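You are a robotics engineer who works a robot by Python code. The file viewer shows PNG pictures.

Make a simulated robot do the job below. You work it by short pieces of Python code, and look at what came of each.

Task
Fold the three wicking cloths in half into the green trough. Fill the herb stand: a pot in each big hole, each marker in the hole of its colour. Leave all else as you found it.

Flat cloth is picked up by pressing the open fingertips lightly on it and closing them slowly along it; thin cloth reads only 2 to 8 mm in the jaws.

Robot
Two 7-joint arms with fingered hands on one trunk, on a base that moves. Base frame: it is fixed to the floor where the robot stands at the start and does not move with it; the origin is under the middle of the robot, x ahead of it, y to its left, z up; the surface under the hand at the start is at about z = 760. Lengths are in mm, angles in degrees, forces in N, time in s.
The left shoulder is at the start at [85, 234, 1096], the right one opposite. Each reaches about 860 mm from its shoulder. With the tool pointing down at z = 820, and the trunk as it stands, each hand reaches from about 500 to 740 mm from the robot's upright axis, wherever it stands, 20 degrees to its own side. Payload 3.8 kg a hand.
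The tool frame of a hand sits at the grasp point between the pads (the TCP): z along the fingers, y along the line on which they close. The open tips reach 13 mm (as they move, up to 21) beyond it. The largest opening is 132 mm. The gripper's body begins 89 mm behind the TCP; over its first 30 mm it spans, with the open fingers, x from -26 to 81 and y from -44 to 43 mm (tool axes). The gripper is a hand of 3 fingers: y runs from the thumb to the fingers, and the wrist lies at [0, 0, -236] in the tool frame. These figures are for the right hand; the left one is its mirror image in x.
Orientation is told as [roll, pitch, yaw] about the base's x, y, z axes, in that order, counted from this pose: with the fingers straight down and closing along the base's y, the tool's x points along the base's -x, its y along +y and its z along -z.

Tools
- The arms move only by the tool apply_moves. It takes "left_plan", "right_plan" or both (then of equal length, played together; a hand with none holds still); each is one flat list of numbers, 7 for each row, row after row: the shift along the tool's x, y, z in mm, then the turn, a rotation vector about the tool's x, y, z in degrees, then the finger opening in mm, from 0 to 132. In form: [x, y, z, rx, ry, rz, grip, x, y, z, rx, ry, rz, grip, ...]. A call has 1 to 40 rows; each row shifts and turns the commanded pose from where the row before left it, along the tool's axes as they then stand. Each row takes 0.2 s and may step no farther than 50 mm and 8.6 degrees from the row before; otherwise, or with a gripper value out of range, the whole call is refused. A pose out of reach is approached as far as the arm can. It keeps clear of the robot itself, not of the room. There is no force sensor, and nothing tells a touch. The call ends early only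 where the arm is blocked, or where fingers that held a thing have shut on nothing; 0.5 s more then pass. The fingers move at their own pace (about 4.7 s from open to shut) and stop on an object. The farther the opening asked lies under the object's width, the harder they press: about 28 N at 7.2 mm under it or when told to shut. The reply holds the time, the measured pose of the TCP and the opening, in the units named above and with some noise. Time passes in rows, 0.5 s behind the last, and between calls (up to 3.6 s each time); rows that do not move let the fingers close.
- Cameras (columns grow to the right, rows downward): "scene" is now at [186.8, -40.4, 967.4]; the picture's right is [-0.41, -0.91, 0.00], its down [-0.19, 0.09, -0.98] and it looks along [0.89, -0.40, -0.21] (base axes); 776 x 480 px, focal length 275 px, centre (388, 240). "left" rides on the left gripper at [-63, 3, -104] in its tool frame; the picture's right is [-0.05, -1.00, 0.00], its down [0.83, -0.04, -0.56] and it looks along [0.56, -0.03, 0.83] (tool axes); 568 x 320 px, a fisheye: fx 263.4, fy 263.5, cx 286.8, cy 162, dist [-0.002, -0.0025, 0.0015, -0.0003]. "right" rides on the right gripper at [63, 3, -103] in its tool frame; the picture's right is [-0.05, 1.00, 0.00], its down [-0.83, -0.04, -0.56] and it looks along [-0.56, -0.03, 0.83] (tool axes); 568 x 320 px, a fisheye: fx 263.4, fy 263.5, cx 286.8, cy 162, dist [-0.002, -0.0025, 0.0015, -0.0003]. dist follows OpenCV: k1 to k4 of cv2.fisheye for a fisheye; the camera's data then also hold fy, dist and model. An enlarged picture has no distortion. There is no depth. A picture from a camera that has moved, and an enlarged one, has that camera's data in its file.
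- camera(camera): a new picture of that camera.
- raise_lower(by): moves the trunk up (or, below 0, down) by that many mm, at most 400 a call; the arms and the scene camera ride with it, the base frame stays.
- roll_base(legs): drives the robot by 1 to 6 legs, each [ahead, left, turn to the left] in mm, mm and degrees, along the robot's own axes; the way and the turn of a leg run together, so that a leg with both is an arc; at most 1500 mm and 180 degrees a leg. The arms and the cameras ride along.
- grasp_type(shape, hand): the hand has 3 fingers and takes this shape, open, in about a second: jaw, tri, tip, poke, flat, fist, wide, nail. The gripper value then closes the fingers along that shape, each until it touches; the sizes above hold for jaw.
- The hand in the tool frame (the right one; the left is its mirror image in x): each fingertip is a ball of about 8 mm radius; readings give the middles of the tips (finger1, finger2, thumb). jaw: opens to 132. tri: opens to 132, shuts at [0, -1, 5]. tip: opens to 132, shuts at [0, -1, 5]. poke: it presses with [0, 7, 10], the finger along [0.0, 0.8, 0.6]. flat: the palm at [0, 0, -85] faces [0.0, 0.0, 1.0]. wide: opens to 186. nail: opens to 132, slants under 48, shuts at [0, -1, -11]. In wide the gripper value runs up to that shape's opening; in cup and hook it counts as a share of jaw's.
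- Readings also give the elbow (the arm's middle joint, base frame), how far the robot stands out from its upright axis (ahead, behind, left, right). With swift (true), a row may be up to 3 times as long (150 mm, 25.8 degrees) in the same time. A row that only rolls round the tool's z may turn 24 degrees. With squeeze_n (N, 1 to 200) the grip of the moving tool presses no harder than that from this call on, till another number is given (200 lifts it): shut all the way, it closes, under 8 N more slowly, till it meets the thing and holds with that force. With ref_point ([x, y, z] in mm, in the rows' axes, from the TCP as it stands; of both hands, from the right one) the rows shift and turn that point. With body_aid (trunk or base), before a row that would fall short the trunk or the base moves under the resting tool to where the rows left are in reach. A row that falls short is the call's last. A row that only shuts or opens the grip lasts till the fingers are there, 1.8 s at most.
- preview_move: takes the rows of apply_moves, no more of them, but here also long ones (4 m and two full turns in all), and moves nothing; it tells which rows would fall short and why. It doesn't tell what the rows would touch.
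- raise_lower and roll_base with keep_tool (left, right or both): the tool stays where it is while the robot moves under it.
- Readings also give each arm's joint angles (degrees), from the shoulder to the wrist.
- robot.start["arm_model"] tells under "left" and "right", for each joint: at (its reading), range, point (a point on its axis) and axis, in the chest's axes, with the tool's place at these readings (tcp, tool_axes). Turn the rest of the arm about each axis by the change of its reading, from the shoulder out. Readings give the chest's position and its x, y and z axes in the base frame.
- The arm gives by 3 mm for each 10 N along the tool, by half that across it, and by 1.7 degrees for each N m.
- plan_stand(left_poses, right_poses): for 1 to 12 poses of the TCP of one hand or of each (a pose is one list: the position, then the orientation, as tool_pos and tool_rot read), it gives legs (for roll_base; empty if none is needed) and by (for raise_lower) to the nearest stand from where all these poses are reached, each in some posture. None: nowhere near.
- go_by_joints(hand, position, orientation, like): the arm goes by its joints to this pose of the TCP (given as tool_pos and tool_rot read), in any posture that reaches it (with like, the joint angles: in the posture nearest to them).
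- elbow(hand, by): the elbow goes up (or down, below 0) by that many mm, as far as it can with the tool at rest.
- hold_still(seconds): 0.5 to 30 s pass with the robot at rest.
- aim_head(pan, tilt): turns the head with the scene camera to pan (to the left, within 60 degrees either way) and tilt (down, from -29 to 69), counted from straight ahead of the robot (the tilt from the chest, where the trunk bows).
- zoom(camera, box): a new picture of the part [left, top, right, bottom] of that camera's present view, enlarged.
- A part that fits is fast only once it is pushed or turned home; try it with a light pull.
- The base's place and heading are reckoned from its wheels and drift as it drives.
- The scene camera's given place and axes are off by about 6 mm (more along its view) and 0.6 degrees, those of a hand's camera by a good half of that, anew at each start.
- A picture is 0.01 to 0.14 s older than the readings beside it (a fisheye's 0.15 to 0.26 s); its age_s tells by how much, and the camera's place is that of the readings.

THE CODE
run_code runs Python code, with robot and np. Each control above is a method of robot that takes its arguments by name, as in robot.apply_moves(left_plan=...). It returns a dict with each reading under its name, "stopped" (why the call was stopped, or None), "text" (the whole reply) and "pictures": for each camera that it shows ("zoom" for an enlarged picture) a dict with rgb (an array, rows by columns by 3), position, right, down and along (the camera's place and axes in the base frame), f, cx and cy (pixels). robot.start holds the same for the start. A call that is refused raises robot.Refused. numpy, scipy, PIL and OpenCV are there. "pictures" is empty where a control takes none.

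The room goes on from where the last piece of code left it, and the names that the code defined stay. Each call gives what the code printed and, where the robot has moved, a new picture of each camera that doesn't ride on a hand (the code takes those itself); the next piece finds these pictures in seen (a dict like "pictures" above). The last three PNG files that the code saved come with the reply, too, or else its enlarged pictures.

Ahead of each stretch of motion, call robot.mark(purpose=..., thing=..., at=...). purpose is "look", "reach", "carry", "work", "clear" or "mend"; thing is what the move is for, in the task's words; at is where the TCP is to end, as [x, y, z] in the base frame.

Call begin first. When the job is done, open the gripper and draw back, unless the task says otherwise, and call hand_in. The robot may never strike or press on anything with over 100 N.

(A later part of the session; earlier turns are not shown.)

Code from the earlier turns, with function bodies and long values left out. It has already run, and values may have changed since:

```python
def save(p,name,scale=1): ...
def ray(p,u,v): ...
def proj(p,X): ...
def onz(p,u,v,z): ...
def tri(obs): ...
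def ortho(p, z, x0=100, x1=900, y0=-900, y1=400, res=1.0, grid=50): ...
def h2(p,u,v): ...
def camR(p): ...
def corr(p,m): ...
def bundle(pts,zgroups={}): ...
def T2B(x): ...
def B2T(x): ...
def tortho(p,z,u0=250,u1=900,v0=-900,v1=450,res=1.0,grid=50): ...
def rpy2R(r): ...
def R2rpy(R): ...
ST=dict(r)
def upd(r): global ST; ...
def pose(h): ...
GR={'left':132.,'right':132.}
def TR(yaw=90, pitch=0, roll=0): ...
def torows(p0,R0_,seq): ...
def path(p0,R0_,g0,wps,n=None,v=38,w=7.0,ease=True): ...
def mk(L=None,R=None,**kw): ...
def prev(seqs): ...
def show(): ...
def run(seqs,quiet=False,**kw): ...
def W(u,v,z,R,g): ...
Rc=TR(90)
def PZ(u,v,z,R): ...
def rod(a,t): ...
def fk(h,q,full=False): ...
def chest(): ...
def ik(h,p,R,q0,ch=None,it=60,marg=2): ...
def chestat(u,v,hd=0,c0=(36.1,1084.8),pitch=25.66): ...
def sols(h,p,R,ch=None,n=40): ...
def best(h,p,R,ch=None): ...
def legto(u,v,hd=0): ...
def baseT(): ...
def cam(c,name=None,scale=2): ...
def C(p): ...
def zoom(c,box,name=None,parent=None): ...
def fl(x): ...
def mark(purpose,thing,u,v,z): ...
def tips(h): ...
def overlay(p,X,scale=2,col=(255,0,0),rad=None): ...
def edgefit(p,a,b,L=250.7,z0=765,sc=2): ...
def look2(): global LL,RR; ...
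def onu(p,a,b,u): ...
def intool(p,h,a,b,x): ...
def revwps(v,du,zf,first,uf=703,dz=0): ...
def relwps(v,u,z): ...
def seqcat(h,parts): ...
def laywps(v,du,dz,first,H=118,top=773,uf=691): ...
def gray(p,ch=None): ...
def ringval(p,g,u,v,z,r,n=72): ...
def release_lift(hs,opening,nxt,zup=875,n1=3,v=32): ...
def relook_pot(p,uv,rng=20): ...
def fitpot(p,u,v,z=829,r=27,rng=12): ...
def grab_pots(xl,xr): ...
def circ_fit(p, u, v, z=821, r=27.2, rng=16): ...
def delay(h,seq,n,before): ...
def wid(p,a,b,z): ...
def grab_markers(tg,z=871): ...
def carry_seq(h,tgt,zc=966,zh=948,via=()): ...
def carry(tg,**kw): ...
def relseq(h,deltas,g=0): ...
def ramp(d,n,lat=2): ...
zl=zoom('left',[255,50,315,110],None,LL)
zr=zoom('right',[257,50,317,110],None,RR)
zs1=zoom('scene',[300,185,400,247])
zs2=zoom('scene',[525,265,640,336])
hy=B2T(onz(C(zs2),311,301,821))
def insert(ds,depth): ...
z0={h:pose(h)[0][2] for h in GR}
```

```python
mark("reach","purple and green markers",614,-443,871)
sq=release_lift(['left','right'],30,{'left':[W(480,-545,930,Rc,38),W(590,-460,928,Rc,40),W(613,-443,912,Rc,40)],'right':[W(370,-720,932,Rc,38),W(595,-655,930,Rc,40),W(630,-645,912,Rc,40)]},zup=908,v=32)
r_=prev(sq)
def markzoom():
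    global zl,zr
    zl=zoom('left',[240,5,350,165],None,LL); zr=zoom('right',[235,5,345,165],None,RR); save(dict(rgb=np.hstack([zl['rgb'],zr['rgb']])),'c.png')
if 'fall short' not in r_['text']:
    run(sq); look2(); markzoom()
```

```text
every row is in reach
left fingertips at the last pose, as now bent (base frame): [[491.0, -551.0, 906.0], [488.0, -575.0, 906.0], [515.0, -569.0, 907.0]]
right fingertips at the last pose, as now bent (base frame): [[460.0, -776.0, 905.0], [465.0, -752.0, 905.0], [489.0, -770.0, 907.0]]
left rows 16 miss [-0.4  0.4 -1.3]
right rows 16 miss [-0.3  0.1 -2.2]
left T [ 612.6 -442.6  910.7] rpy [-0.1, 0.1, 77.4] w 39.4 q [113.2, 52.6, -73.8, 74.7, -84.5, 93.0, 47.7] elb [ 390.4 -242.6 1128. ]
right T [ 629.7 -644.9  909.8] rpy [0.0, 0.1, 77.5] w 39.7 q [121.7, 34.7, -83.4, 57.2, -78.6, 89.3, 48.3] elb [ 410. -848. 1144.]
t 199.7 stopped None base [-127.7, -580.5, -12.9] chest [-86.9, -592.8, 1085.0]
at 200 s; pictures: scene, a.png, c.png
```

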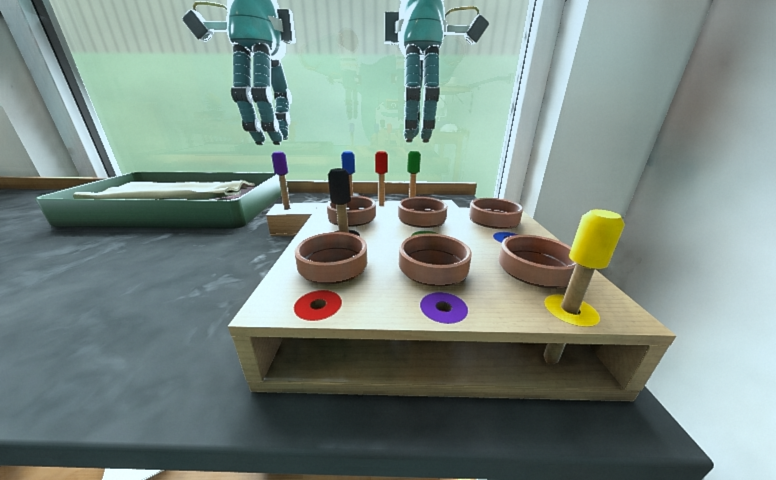

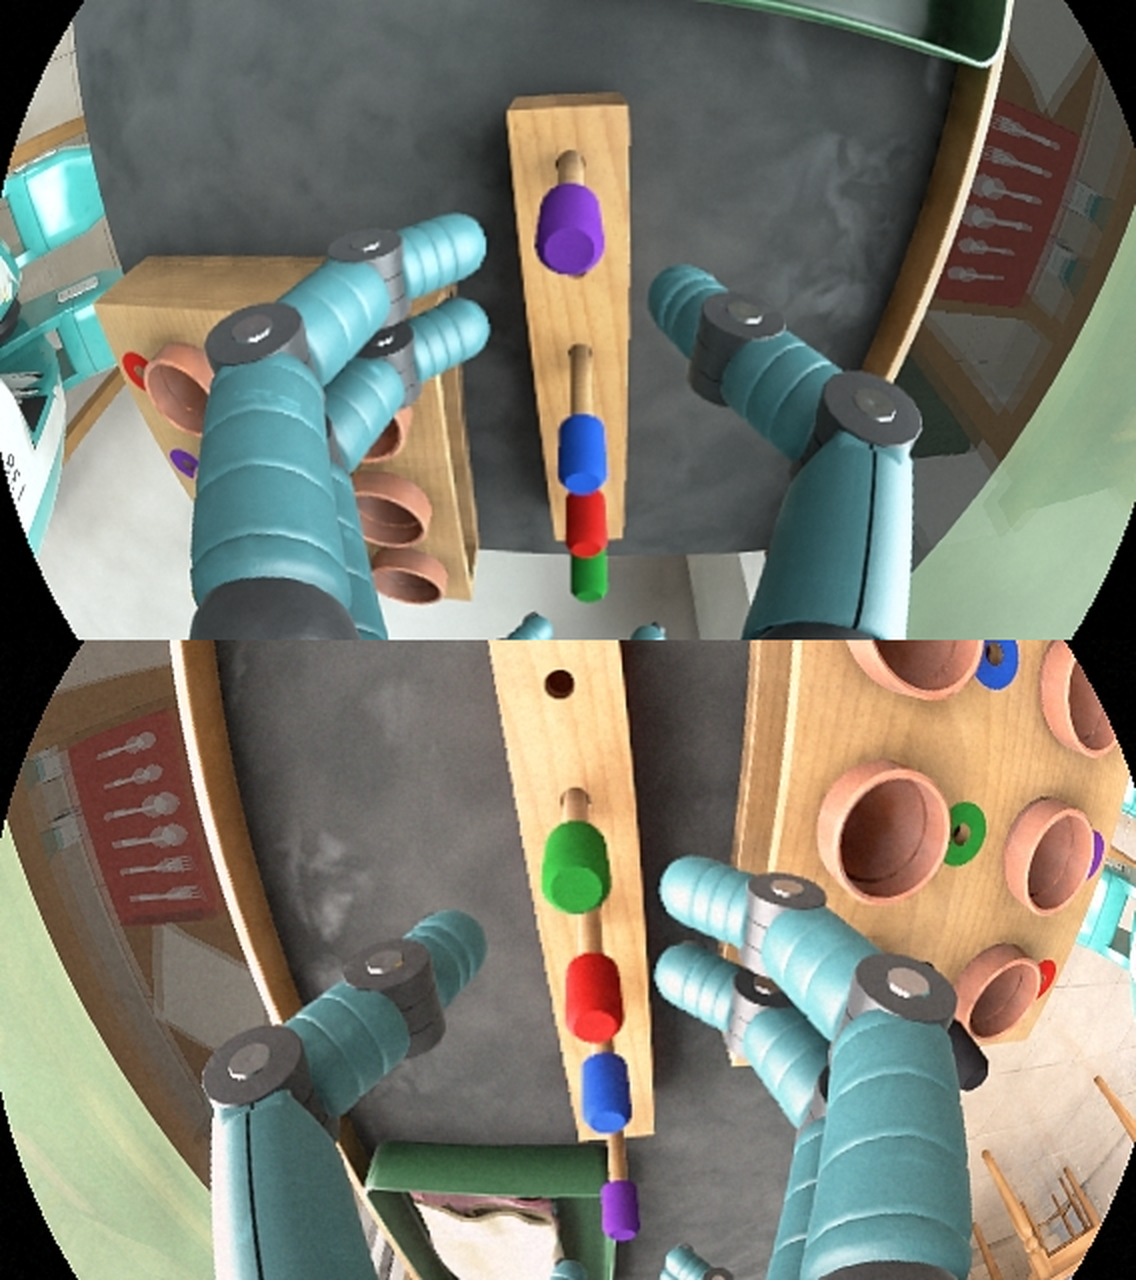

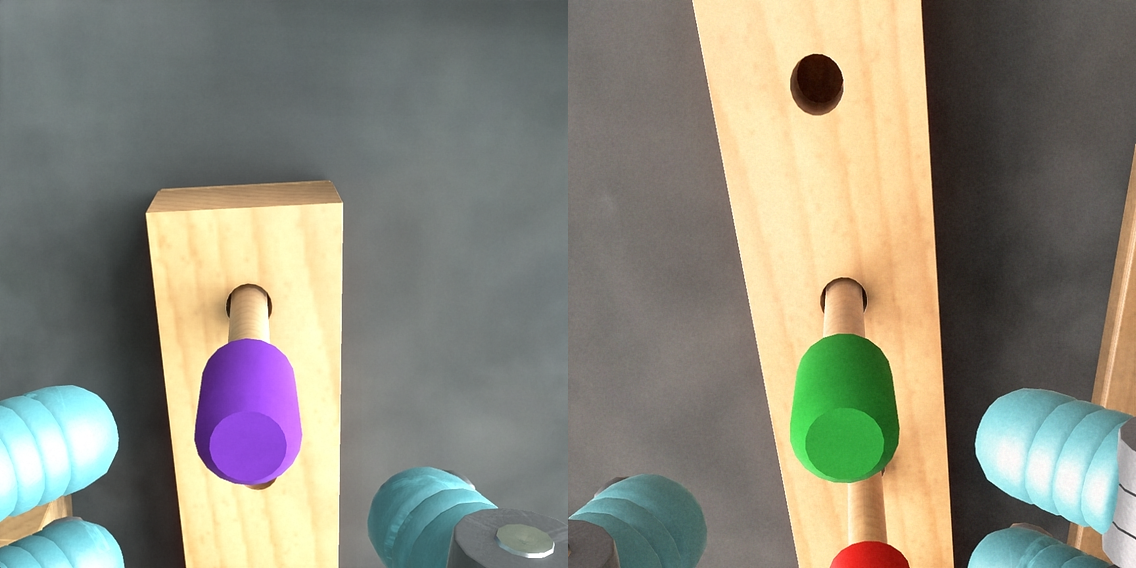

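```python
pt=B2T(onz(C(zl),248,447,882)); ph=B2T(onz(C(zl),249,303,795)); gt=B2T(onz(C(zr),277,443,881)); gh=B2T(onz(C(zr),276,298,794)); print(pt,ph,gt,gh)
grab_markers({'left':(pt+ph)/2,'right':(gt+gh)/2})
if 9<ST['left_gripper_width']<16 and 9<ST['right_gripper_width']<16:
    mark("carry","green and purple markers",452,-643,879)
    cs={'left':carry_seq('left',(365,-480),zh=965),'right':carry_seq('right',(452,-643),zh=935)}
    n=max(len(path(*s1[-1],wp,v=30)) for s1,wp in cs.values())
    sq={h:s1+path(*s1[-1],wp,n=n) for h,(s1,wp) in cs.items()}
    print([tuple(np.round(B2T(a[0]))) for a in sq['right'][-7:]])
    r_=prev(sq)
    if 'fall short' not in r_['text']:
        run(sq); look2()
        zr=zoom('right',[257,50,317,110],'c.png',RR); zs=zoom('scene',[375,185,475,247],'b.png')
```

```text
[ 611.6 -443.9  882. ] [ 611.4 -443.3  795. ] [ 628.4 -644.4  881. ] [ 628.1 -645.7  794. ]
left rows 6 miss [ 0.3 -0.4  0.5]
right rows 6 miss [ 0.1 -0.4  0.7]
left T [ 614.8 -444.1  871.5] rpy [-0.1, 0.1, 77.5] w 10.4 q [109.9, 51.5, -74.9, 74.7, -86.6, 89.3, 47.8] elb [ 392.5 -243.1 1108.9]
right T [ 630.  -645.4  871.7] rpy [0.0, 0.0, 77.5] w 10.4 q [118.5, 34.1, -84.4, 58.2, -80.3, 85.9, 48.8] elb [ 412.3 -849.6 1124.1]
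t 202.7 stopped None base [-127.7, -580.5, -12.9] chest [-86.9, -592.8, 1085.0]
[[[-12.0, 14.7, 5.1], [12.1, 10.4, 5.1], [0.1, -15.4, 4.4]], [[11.6, 12.3, 5.3], [-11.7, 15.3, 5.1], [-0.4, -12.4, 4.0]]]
[(np.float64(547.0), np.float64(-645.0), np.float64(966.0)), (np.float64(520.0), np.float64(-644.0), np.float64(966.0)), (np.float64(494.0), np.float64(-644.0), np.float64(965.0)), (np.float64(474.0), np.float64(-643.0), np.float64(965.0)), (np.float64(460.0), np.float64(-643.0), np.float64(961.0)), (np.float64(454.0), np.float64(-643.0), np.float64(942.0)), (np.float64(452.0), np.float64(-643.0), np.float64(935.0))]
every row is in reach
left fingertips at the last pose, as now bent (base frame): [[241.0, -532.0, 960.0], [238.0, -556.0, 960.0], [266.0, -550.0, 961.0]]
right fingertips at the last pose, as now bent (base frame): [[287.0, -734.0, 930.0], [289.0, -710.0, 930.0], [314.0, -728.0, 931.0]]
left rows 16 miss [-0.2  0.5  0.4]
right rows 16 miss [-1.   0.8 -0.8]
left T [ 364.8 -479.5  965.4] rpy [-0.1, 0.2, 77.4] w 10.1 q [120.6, 67.5, -67.8, 130.4, -69.5, 91.7, 91.5] elb [ 344.7 -181.2 1182. ]
right T [ 451.  -642.2  934.2] rpy [0.2, 0.1, 77.4] w 10.4 q [125.0, 51.4, -80.6, 107.5, -74.9, 86.4, 82.6] elb [ 385.9 -933.3 1182.1]
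t 206.3 stopped None base [-127.7, -580.5, -12.9] chest [-86.9, -592.8, 1084.6]
at 206 s; pictures: scene, a.png, c.png, b.png
```

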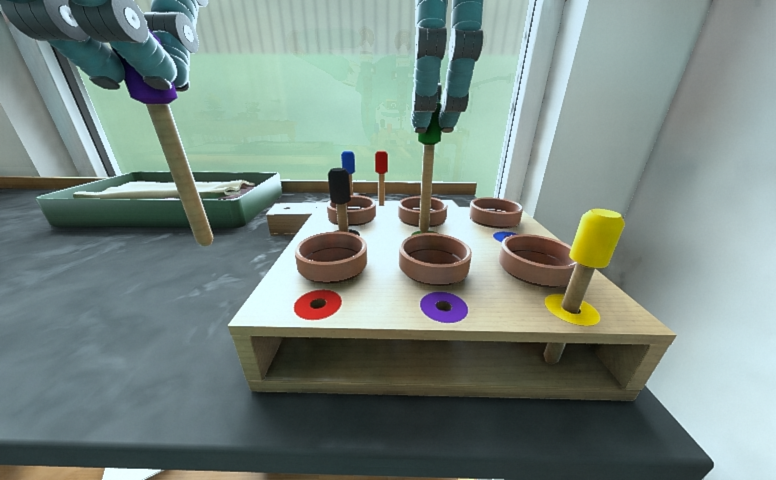

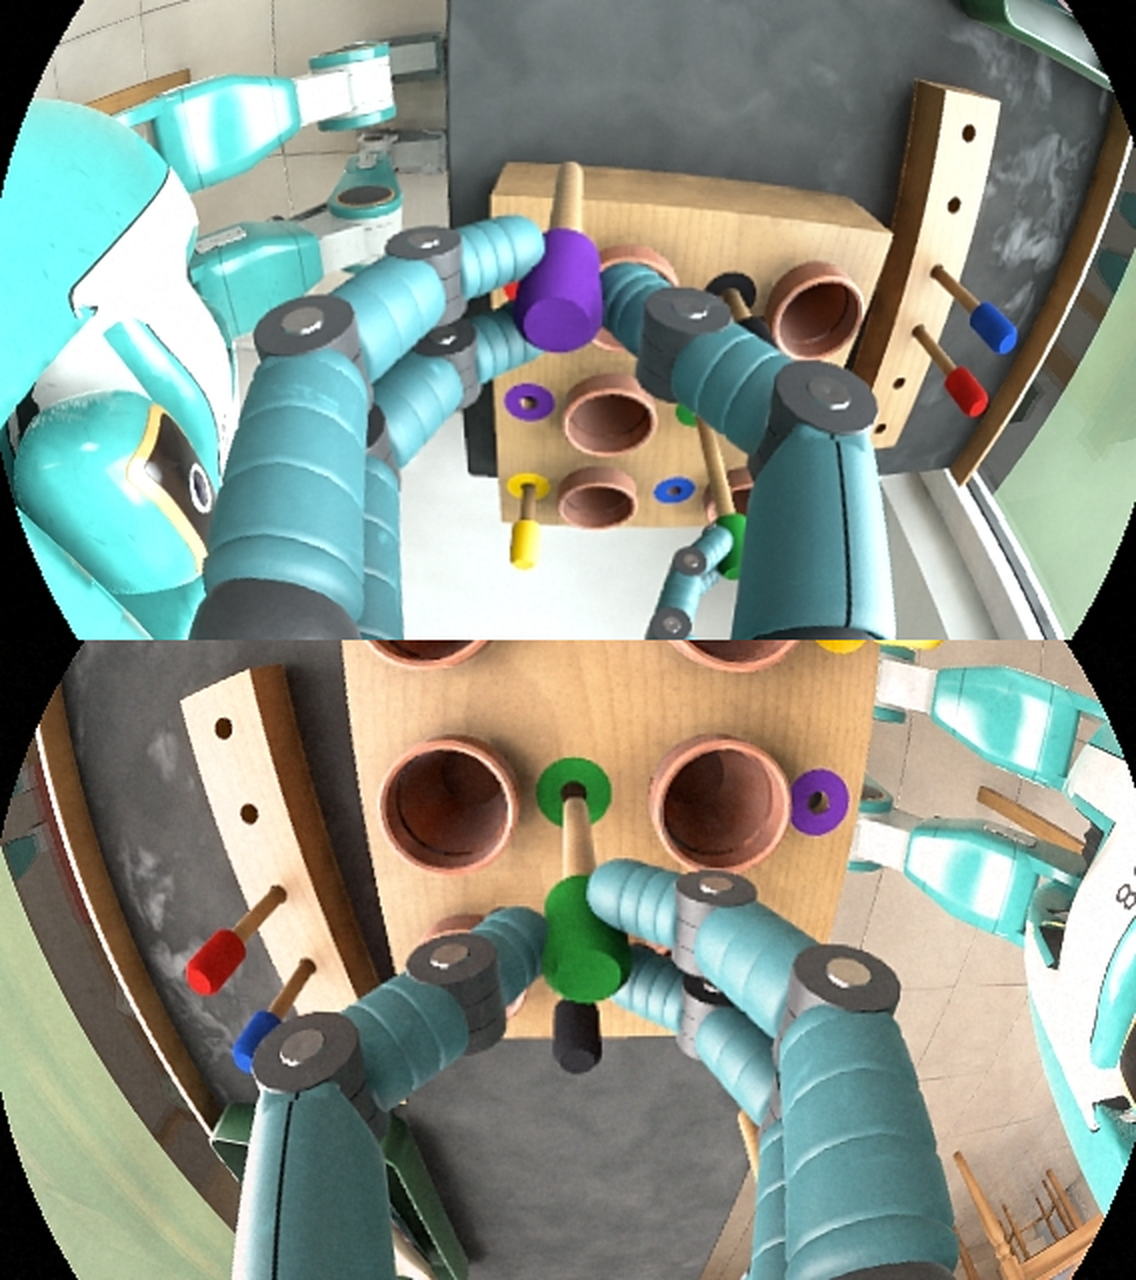

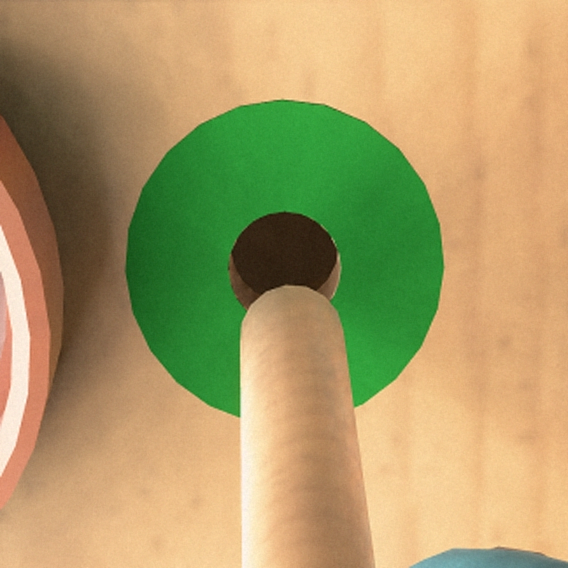

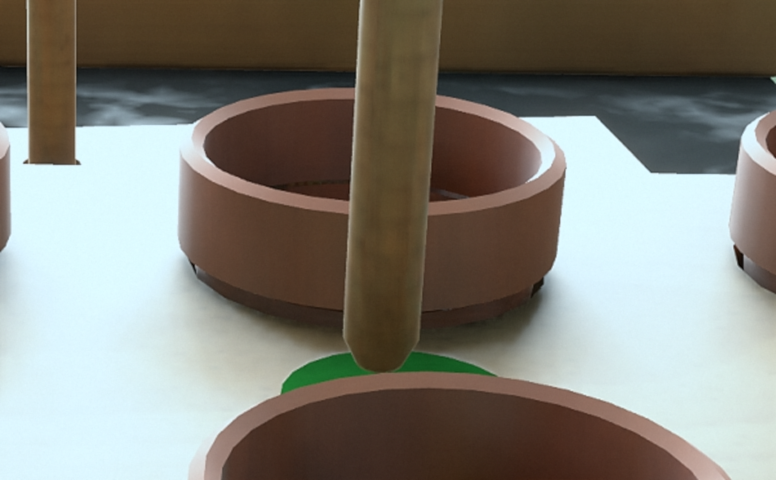

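```python
def tipoff(h,z,hole,tip,hh):
    return B2T(onz(C(z),*tip,821+hh))-B2T(onz(C(z),*hole,821))
hg=B2T(onz(C(zs),400,395,821)); print(hg,onu(C(zs),381,340,hg[0]-0.7)-hg, tipoff('right',zr,(285,265),(292,335),9))
def insert(ds,depth):
    sq={}
    for h,d in ds.items():
        D=depth[h]; zs=[0.5,2,5,9,15,24,34,44,D-3,D]
        sq[h]=relseq(h,[np.array([d[0],d[1],-z]) for z in zs])
    return run(sq)
insert({'right':(0.7,-3.4)},{'right':56}); look2()
z_=zoom('scene',[280,120,660,355],'b.png'); print(ST['right_fingertips'])
```

```text
[ 458.3 -643.8  821. ] [-0.7  3.2  8.4] [-0.4  4.4  9. ]
right rows 10 miss [ 0.7 -0.1  0.7]
left T [ 365.2 -479.4  965.3] rpy [0.0, 0.2, 77.4] w 9.9 q [120.5, 67.5, -67.8, 130.2, -69.5, 91.7, 91.4] elb [ 344.7 -181.2 1181. ]
right T [ 452.4 -645.7  878.9] rpy [-0.3, 0.0, 77.4] w 10.4 q [119.7, 50.6, -83.4, 109.5, -81.6, 81.9, 84.0] elb [ 391.7 -936.2 1153. ]
t 208.7 stopped None base [-127.7, -580.5, -12.9] chest [-86.9, -592.8, 1084.6]
[[11.6, 12.3, 5.3], [-11.7, 15.3, 5.1], [-0.4, -12.4, 4.0]]
at 209 s; pictures: scene, a.png, b.png
```

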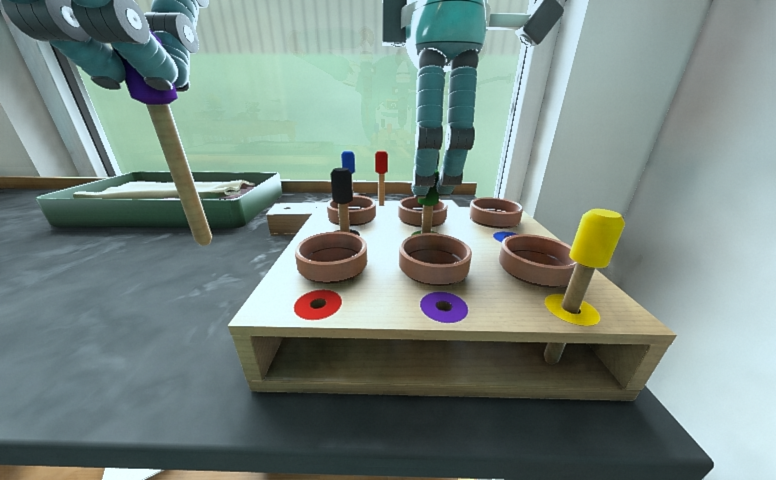

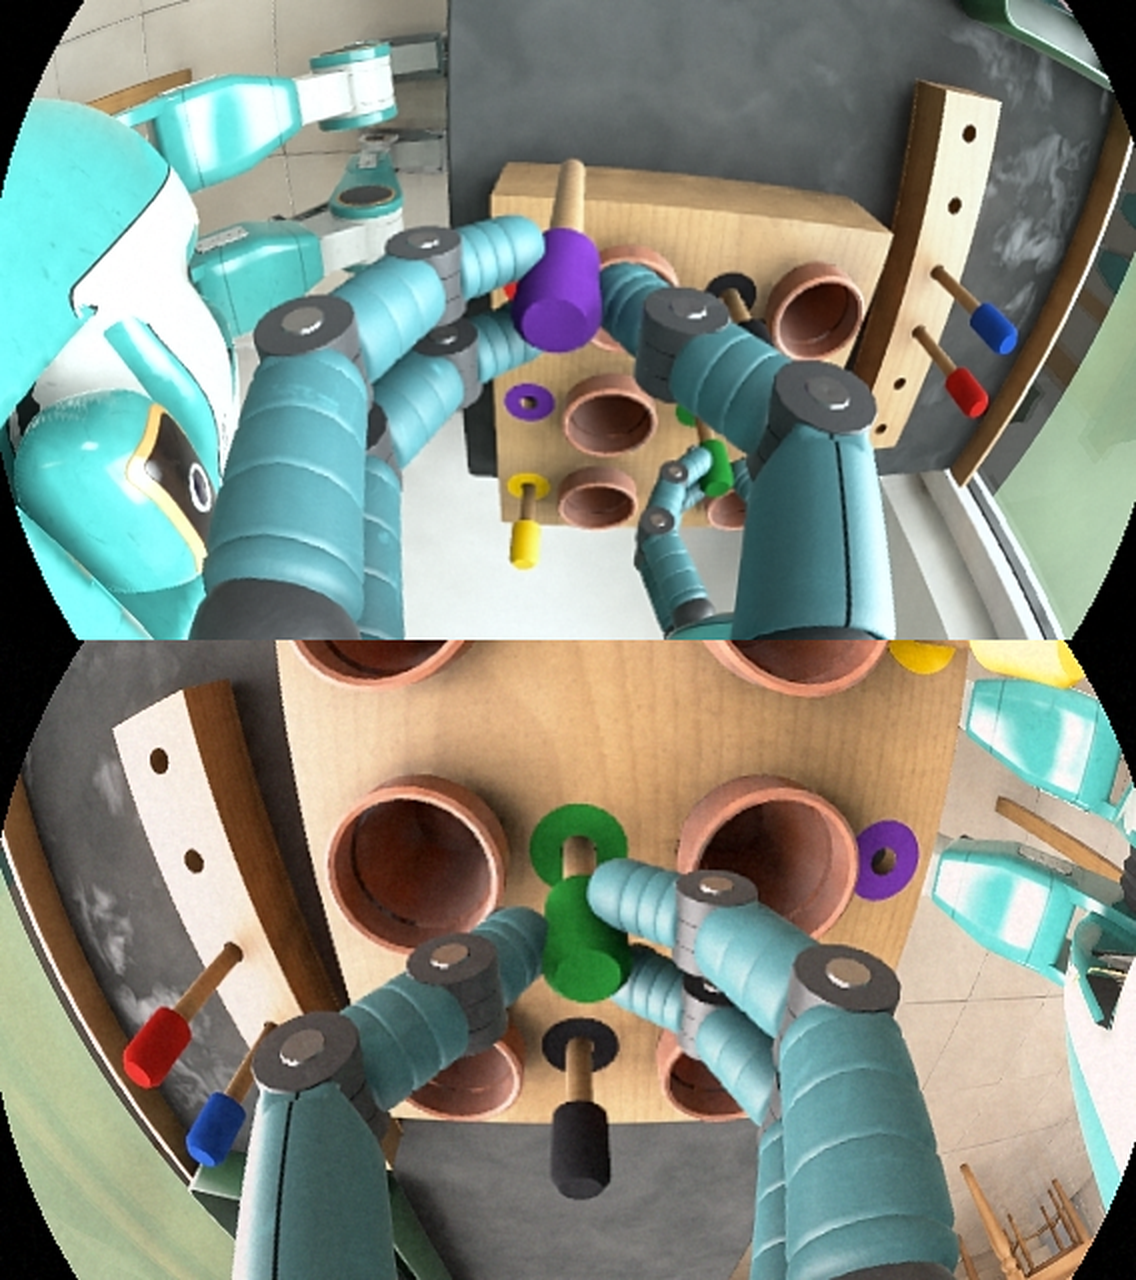

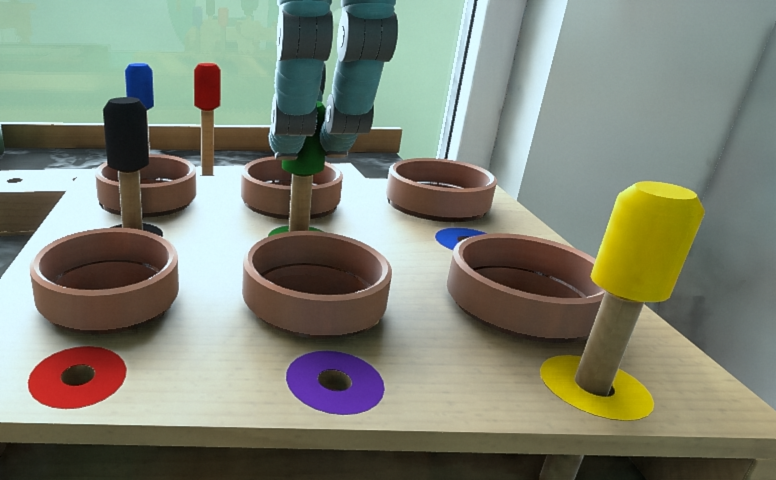

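```python
def armpts(h,q):
    cp,cR=chest(); p_,R_,A_,Pt_=fk(h,q,True); return [cR@x+cp for x in (Pt_[1],Pt_[3],Pt_[5],p_-R_[:,2]*60)]
def segs(P_): return np.vstack([np.linspace(P_[i],P_[i+1],12) for i in range(3)])
def clearance(sq):
    q={h:np.array(ST[h+'_joint angles']) for h in GR}; out=[]
    for i in range(len(next(iter(sq.values())))):
        for h in sq: q[h]=ik(h,sq[h][i][0],sq[h][i][1],q[h])[0]
        a,b_=segs(armpts('left',q['left'])),segs(armpts('right',q['right']))
        out.append(round(np.linalg.norm(a[:,None]-b_[None],axis=2).min()))
    print('clear',out,'q',q)
sR=release_lift(['right'],30,{'right':[W(480,-640,930,Rc,38),W(590,-570,928,Rc,40),W(618,-543,912,Rc,40)]},zup=908,v=30)['right']
sL=path(*pose('left'),0,[W(348,-560,965,Rc,0),W(346,-632,960,Rc,0),W(346,-644,935,Rc,0)],v=28)
n=max(len(sR),len(sL)+8)
sq={'left':delay('left',sL,n,8),'right':delay('right',sR,n,0)}
clearance(sq); r_=prev(sq)
```

```text
clear [188, 188, 188, 188, 188, 196, 205, 213, 221, 224, 210, 183, 157, 136, 122, 115, 113] q {'left': array([126.7,  35.7, -74.4, 114.6, -75.7,  87.5, 106.8]), 'right': array([125.2,  17.1, -82.9,  39.5, -78.3,  90.9,  48.8])}
every row is in reach
left fingertips at the last pose, as now bent (base frame): [[186.0, -689.0, 929.0], [183.0, -713.0, 929.0], [210.0, -707.0, 930.0]]
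right fingertips at the last pose, as now bent (base frame): [[471.0, -674.0, 906.0], [473.0, -650.0, 907.0], [498.0, -668.0, 907.0]]
at 209 s; pictures: scene
```

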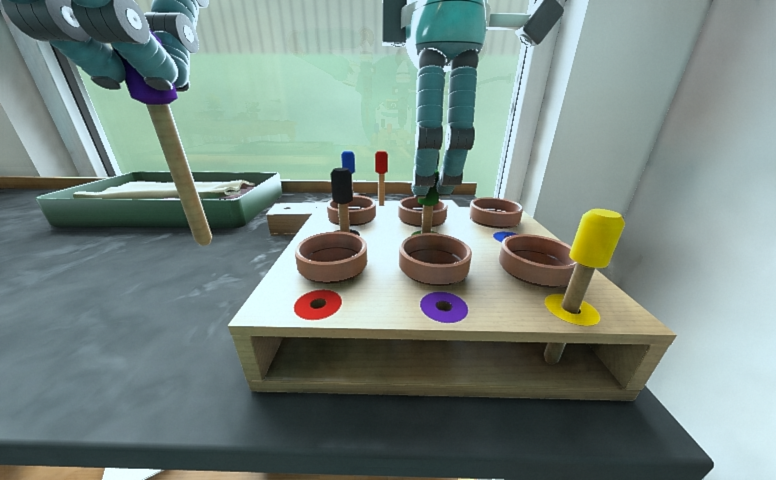

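```python
mark("carry","purple marker",346,-644,878)
sR=release_lift(['right'],30,{'right':[W(470,-670,930,Rc,38),W(545,-785,930,Rc,40)]},zup=908,v=30)['right']
sL=path(*pose('left'),0,[W(348,-560,965,Rc,0),W(346,-632,960,Rc,0),W(346,-644.5,934,Rc,0)],v=28)
n=max(len(sR),len(sL)+6)
sq={'left':delay('left',sL,n,6),'right':delay('right',sR,n,0)}
clearance(sq); r_=prev(sq)
if 'fall short' not in r_['text']:
    run(sq); look2()
    zl=zoom('left',[255,50,315,110],'c.png',LL); zs=zoom('scene',[390,262,500,330],'b.png')
```

```text
clear [188, 188, 188, 188, 188, 211, 233, 246, 257, 270, 274, 263, 250, 244, 243] q {'left': array([126.7,  35.6, -74.5, 114.5, -75.8,  87.4, 106.9]), 'right': array([118.7,  66.1, -81.2,  95.1, -77.2,  88.9,  54.8])}
every row is in reach
left fingertips at the last pose, as now bent (base frame): [[186.0, -689.0, 928.0], [183.0, -713.0, 928.0], [210.0, -707.0, 929.0]]
right fingertips at the last pose, as now bent (base frame): [[346.0, -894.0, 924.0], [349.0, -870.0, 924.0], [373.0, -888.0, 925.0]]
left rows 15 miss [-0.9  0.2 -1.6]
right rows 15 miss [-0.1 -0.1 -0.6]
left T [ 345.1 -644.3  932.4] rpy [0.1, -0.3, 77.4] w 9.9 q [126.7, 35.3, -74.8, 114.5, -75.8, 87.4, 107.0] elb [ 404.7 -353.3 1177.1]
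right T [ 544.9 -785.1  929.4] rpy [0.1, 0.0, 77.4] w 38.0 q [118.1, 66.0, -80.6, 95.0, -77.4, 89.1, 54.7] elb [  350.2 -1011.9  1164.1]
t 213.2 stopped None base [-127.7, -580.5, -12.9] chest [-86.9, -592.8, 1085.0]
at 213 s; pictures: scene, a.png, c.png, b.png
```

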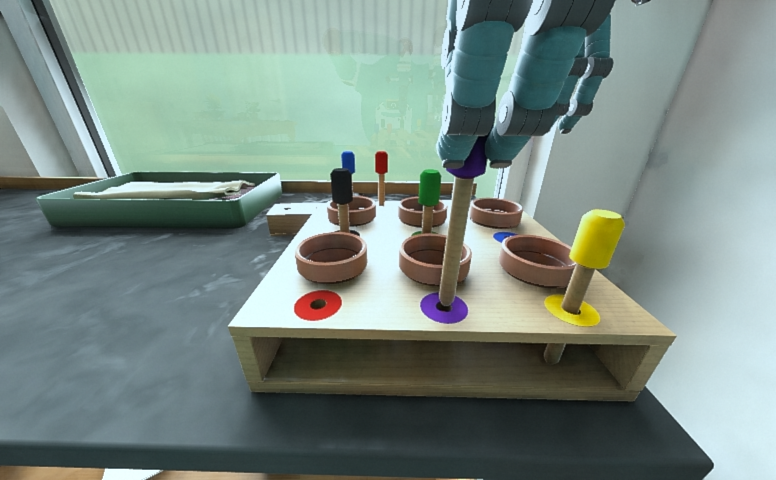

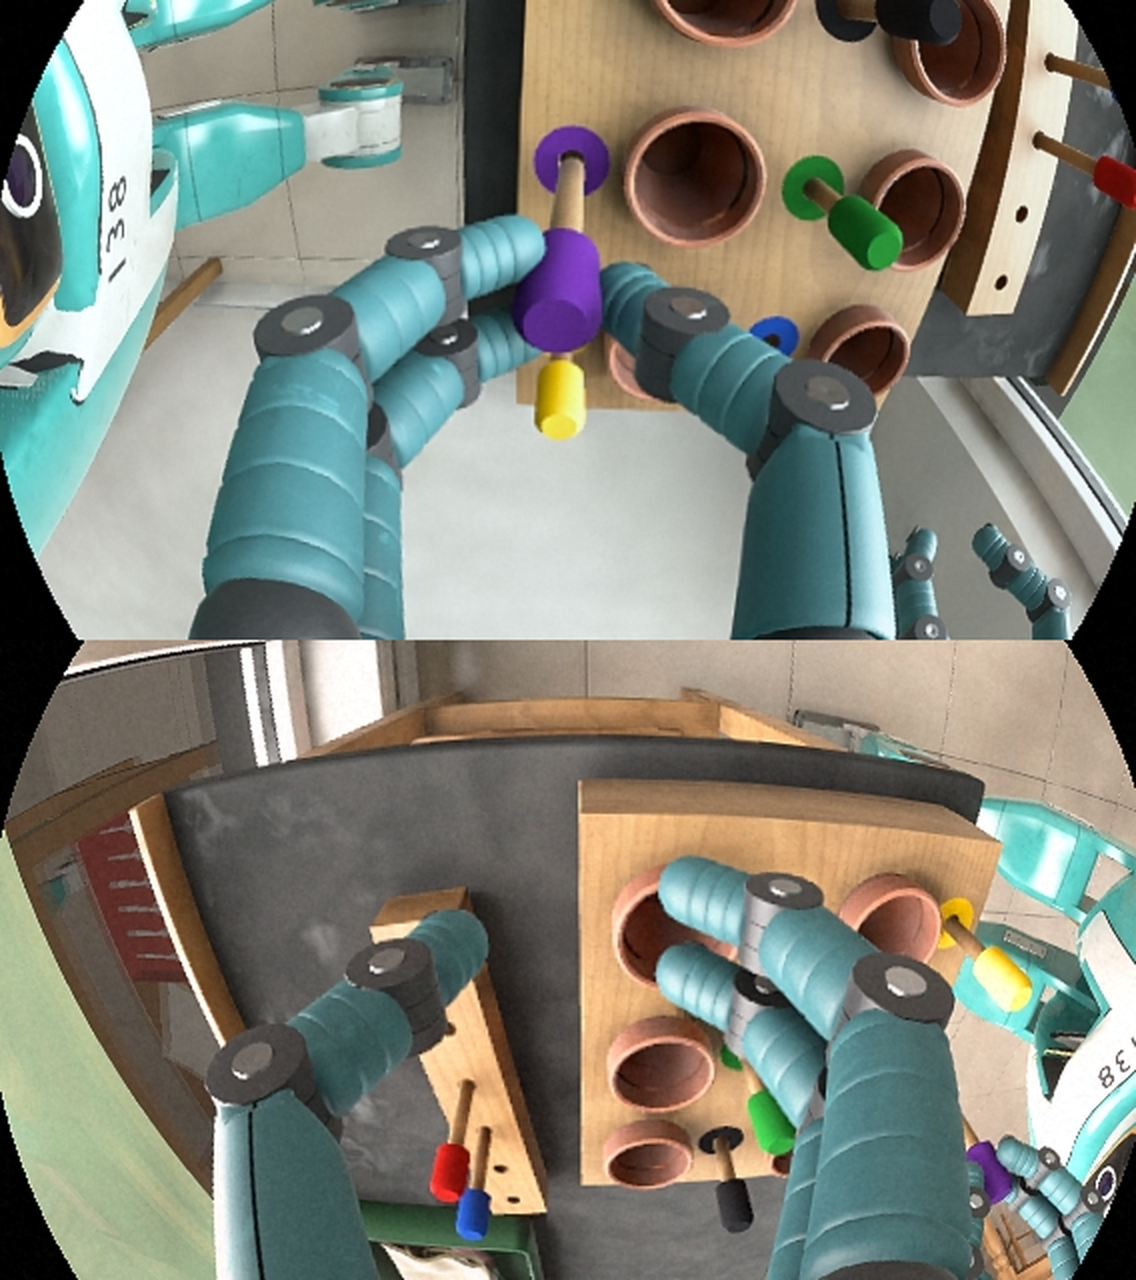

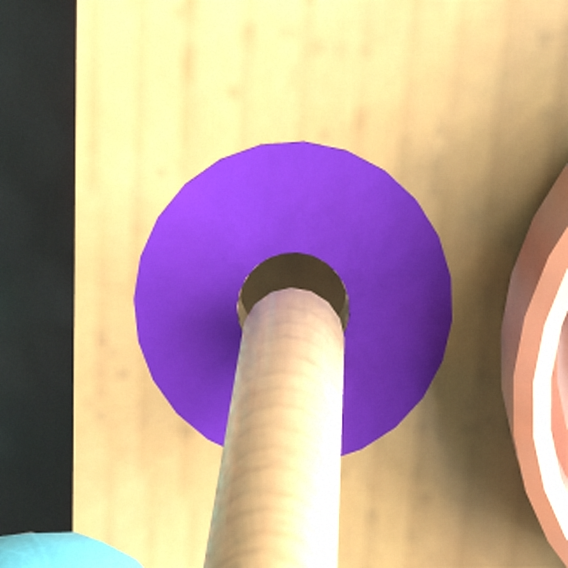

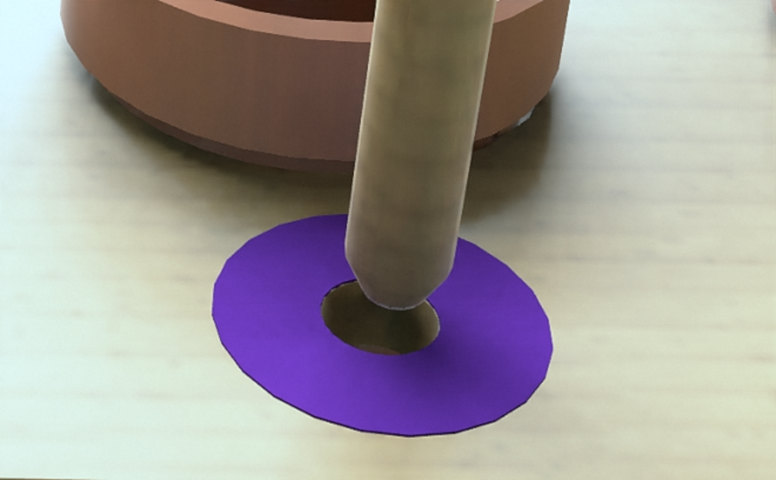

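```python
hp=B2T(onz(C(zs),380,317,821)); d1=onu(C(zs),400,258,hp[0]+0.2)-hp; d2=tipoff('left',zl,(294,307),(294,339),d1[2]); print(d1,d2)
d=-(d1+d2)/2
assert np.abs(d[:2]).max()<3
insert({'left':(d[0],d[1])},{'left':54.5}); look2()
z_=zoom('scene',[280,140,680,400],'b.png'); print(ST['left_fingertips'])
```

```text
[ 0.2 -1.3  6.9] [ 0.1 -1.2  6.9]
left rows 10 miss [ 0.4 -0.2  1.3]
left T [ 345.4 -643.4  879.2] rpy [0.0, -0.3, 77.4] w 9.9 q [121.8, 33.7, -79.3, 116.1, -82.9, 83.8, 108.5] elb [ 411.2 -354.7 1146.1]
right T [ 544.9 -785.1  929.5] rpy [0.1, 0.0, 77.4] w 38.0 q [118.1, 66.0, -80.6, 95.0, -77.4, 89.1, 54.7] elb [  350.2 -1011.9  1164.1]
t 215.6 stopped None base [-127.7, -580.5, -12.9] chest [-86.9, -592.8, 1085.0]
[[-12.3, 12.8, 4.4], [12.1, 10.4, 5.1], [0.6, -13.9, 4.1]]
at 216 s; pictures: scene, a.png, b.png
```

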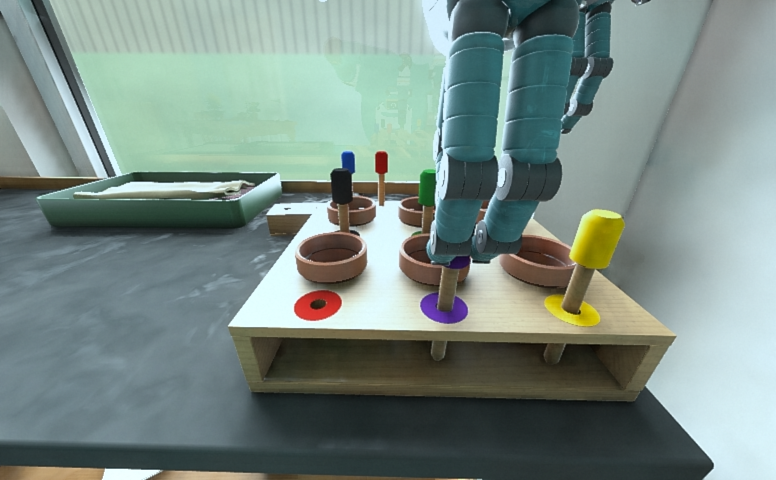

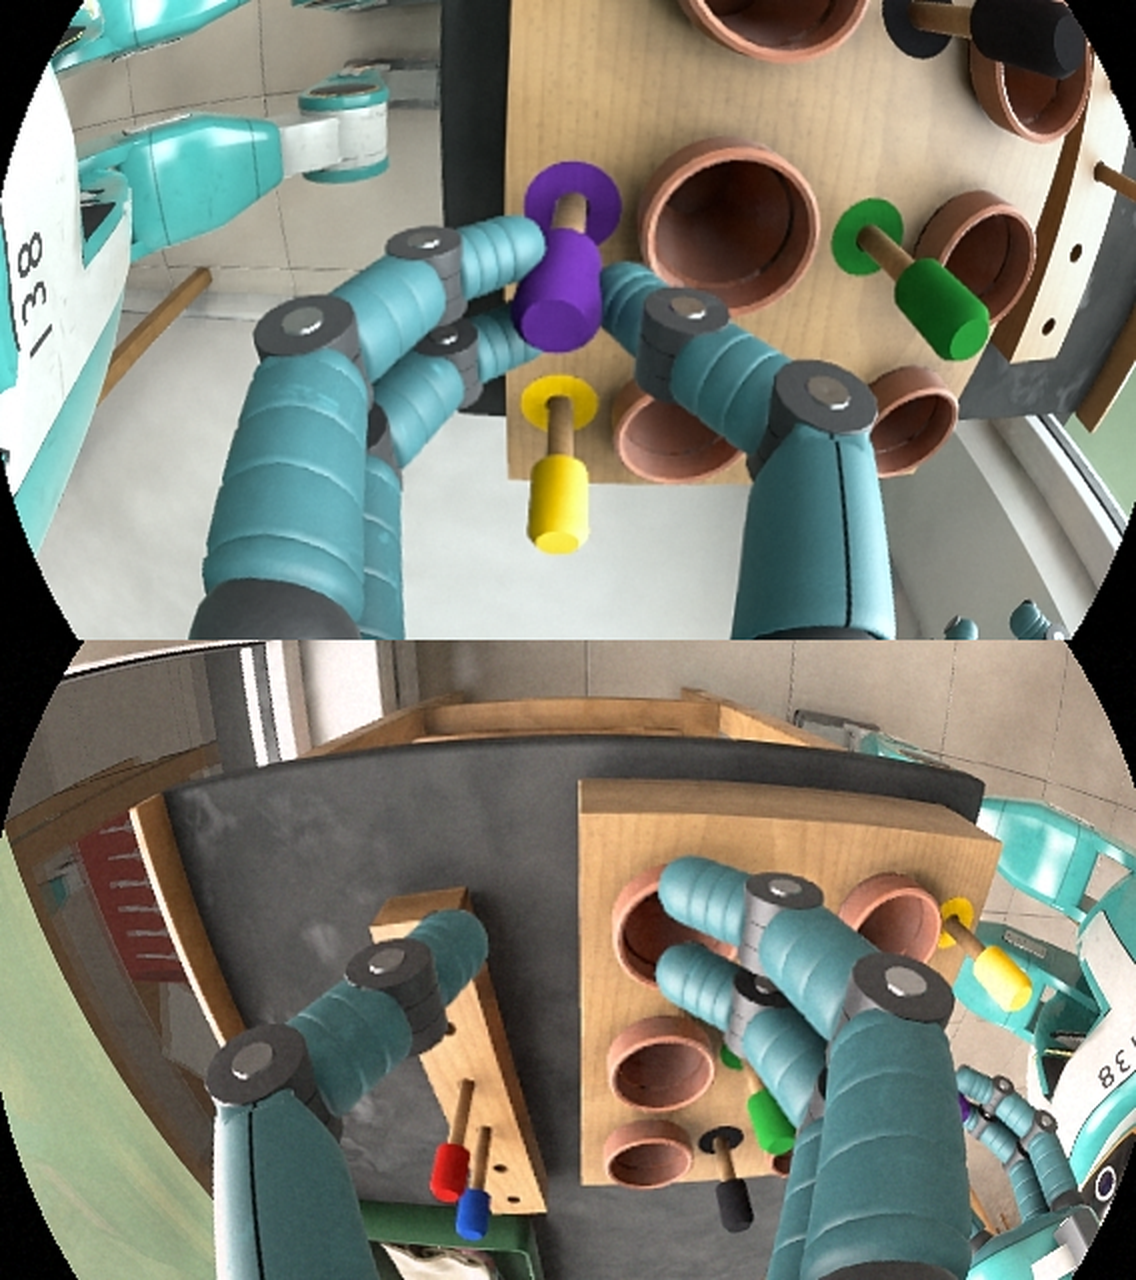

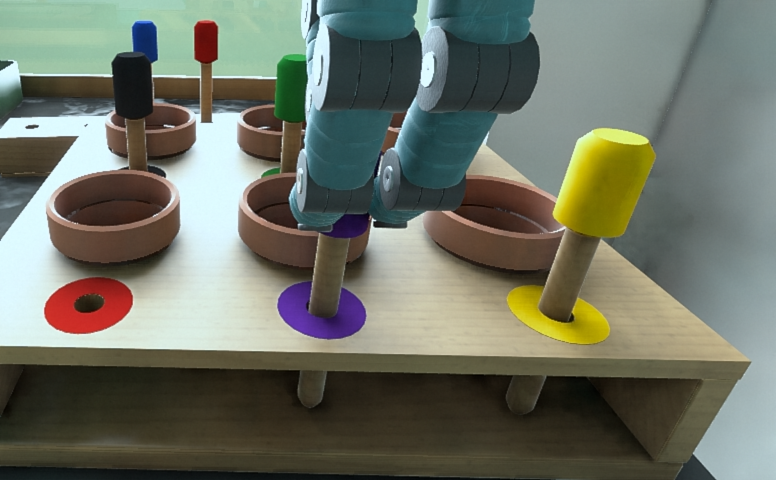

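```python
mark("reach","red marker",628,-594,871)
sq=release_lift(['left'],30,{'left':[W(372,-636,934,Rc,38),W(595,-598,932,Rc,40),W(627,-594,912,Rc,40)]},zup=908,v=32)
clearance(sq); r_=prev(sq)
if 'fall short' not in r_['text']:
    run(sq); look2(); zl=zoom('left',[240,5,350,165],'c.png',LL)
```

```text
clear [245, 245, 245, 245, 244, 231, 216, 202, 190, 181, 178, 180, 187, 197, 205, 208] q {'left': array([121.3,  27.9, -78.9,  51.2, -82.3,  91.9,  49.7]), 'right': array([118.1,  66. , -80.6,  95. , -77.4,  89.1,  54.7])}
every row is in reach
left fingertips at the last pose, as now bent (base frame): [[472.0, -702.0, 906.0], [469.0, -726.0, 906.0], [496.0, -719.0, 907.0]]
left rows 16 miss [-0.3  0.1 -1.3]
left T [ 626.7 -593.9  910.7] rpy [0.0, 0.1, 77.3] w 37.4 q [120.8, 27.8, -78.0, 51.3, -83.1, 92.2, 49.8] elb [ 413.  -385.2 1132. ]
right T [ 544.9 -785.   929.5] rpy [0.1, 0.0, 77.4] w 38.0 q [118.1, 66.0, -80.6, 95.0, -77.4, 89.1, 54.7] elb [  350.2 -1011.9  1164.1]
t 220.0 stopped None base [-127.7, -580.5, -12.9] chest [-86.9, -592.8, 1085.0]
at 220 s; pictures: scene, a.png, c.png
```

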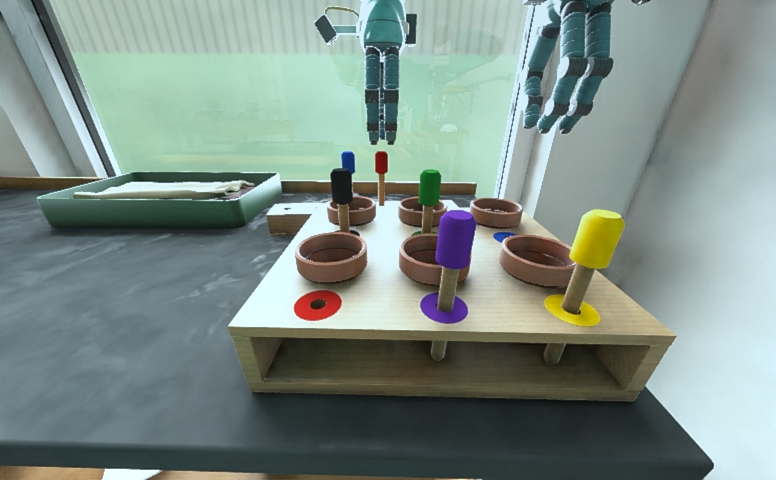

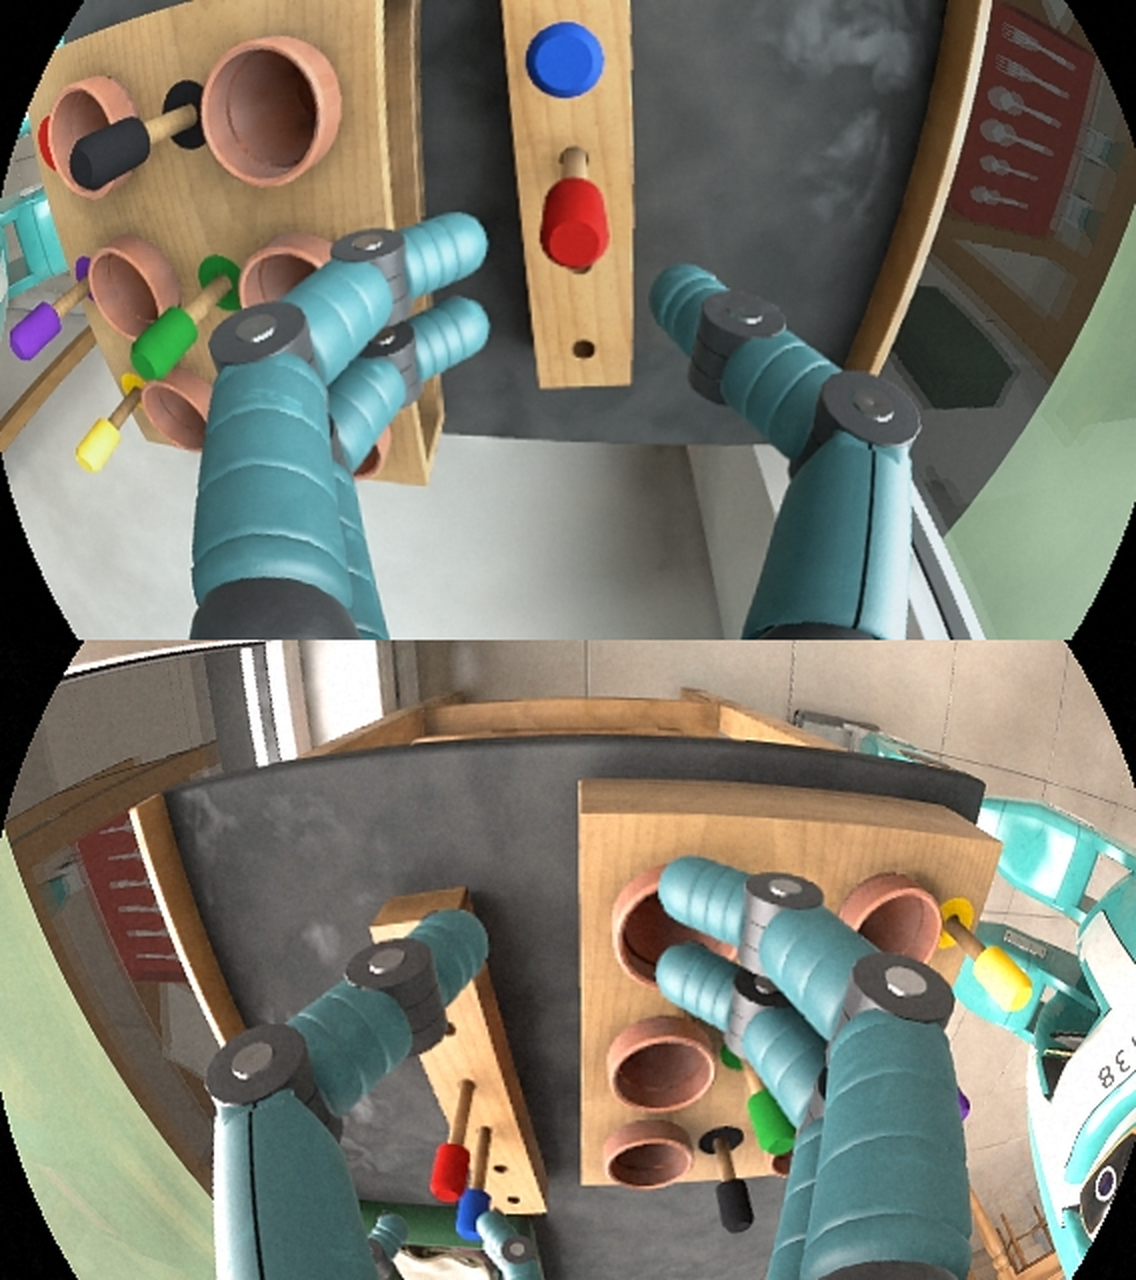

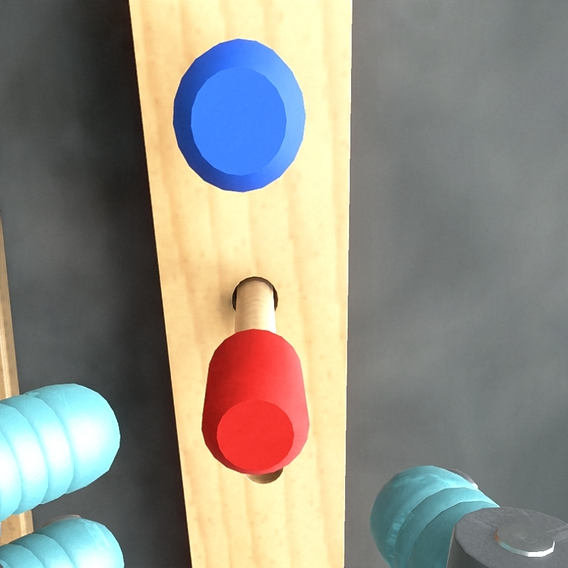

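```python
rt=B2T(onz(C(zl),255,434,882)); rh=B2T(onz(C(zl),255,296,795)); print(rt,rh)
grab_markers({'left':(rt+rh)/2})
if 9<ST['left_gripper_width']<16:
    mark("carry","red marker",347,-558,878)
    p=B2T(pose('left')[0])
    s1=path(*pose('left'),0,[W(p[0],p[1],912,Rc,0)],n=4,ease=False)
    sL=s1+path(*s1[-1],[W(p[0]-2,p[1],945,Rc,0),W(p[0]-45,-597,966,Rc,0),W(490,-601,966,Rc,0),W(425,-598,966,Rc,0),W(356,-564,962,Rc,0),W(347,-557.5,934,Rc,0)],v=30)
    sR=path(*pose('right'),40,[W(600,-680,930,Rc,40),W(615,-570,926,Rc,40),W(618,-543,912,Rc,40)],v=32)
    n=max(len(sL),len(sR)+12)
    sq={'left':delay('left',sL,n,0),'right':delay('right',sR,n,12)}
    clearance(sq); r_=prev(sq)
```

```text
[ 626.7 -592.7  882. ] [ 626.7 -592.8  795. ]
left rows 6 miss [0.5 0.1 0.3]
left T [ 630.1 -592.6  871.3] rpy [-0.1, 0.1, 77.4] w 11.6 q [117.5, 27.0, -79.1, 51.3, -84.7, 88.7, 49.6] elb [ 415.  -384.6 1111. ]
right T [ 544.9 -785.   929.4] rpy [0.1, 0.0, 77.4] w 38.0 q [118.1, 66.0, -80.6, 95.0, -77.4, 89.1, 54.7] elb [  350.2 -1011.9  1164.1]
t 222.8 stopped None base [-127.7, -580.5, -12.9] chest [-86.9, -592.8, 1085.0]
[[[-11.4, 12.6, 5.1], [11.6, 15.0, 4.5], [-0.1, -13.7, 3.7]]]
clear [210, 211, 210, 210, 210, 210, 201, 191, 186, 186, 192, 202, 214, 231, 257, 272, 270, 258, 240, 221, 200, 182, 176] q {'left': array([121.6,  51.1, -71.6, 127.3, -75.2,  88.7, 103.7]), 'right': array([124.9,  17.2, -82.3,  39.7, -78.9,  91.1,  49. ])}
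every row is in reach
left fingertips at the last pose, as now bent (base frame): [[208.0, -606.0, 930.0], [201.0, -629.0, 930.0], [231.0, -623.0, 931.0]]
right fingertips at the last pose, as now bent (base frame): [[455.0, -671.0, 906.0], [461.0, -647.0, 906.0], [514.0, -671.0, 908.0]]
at 223 s; pictures: scene
```

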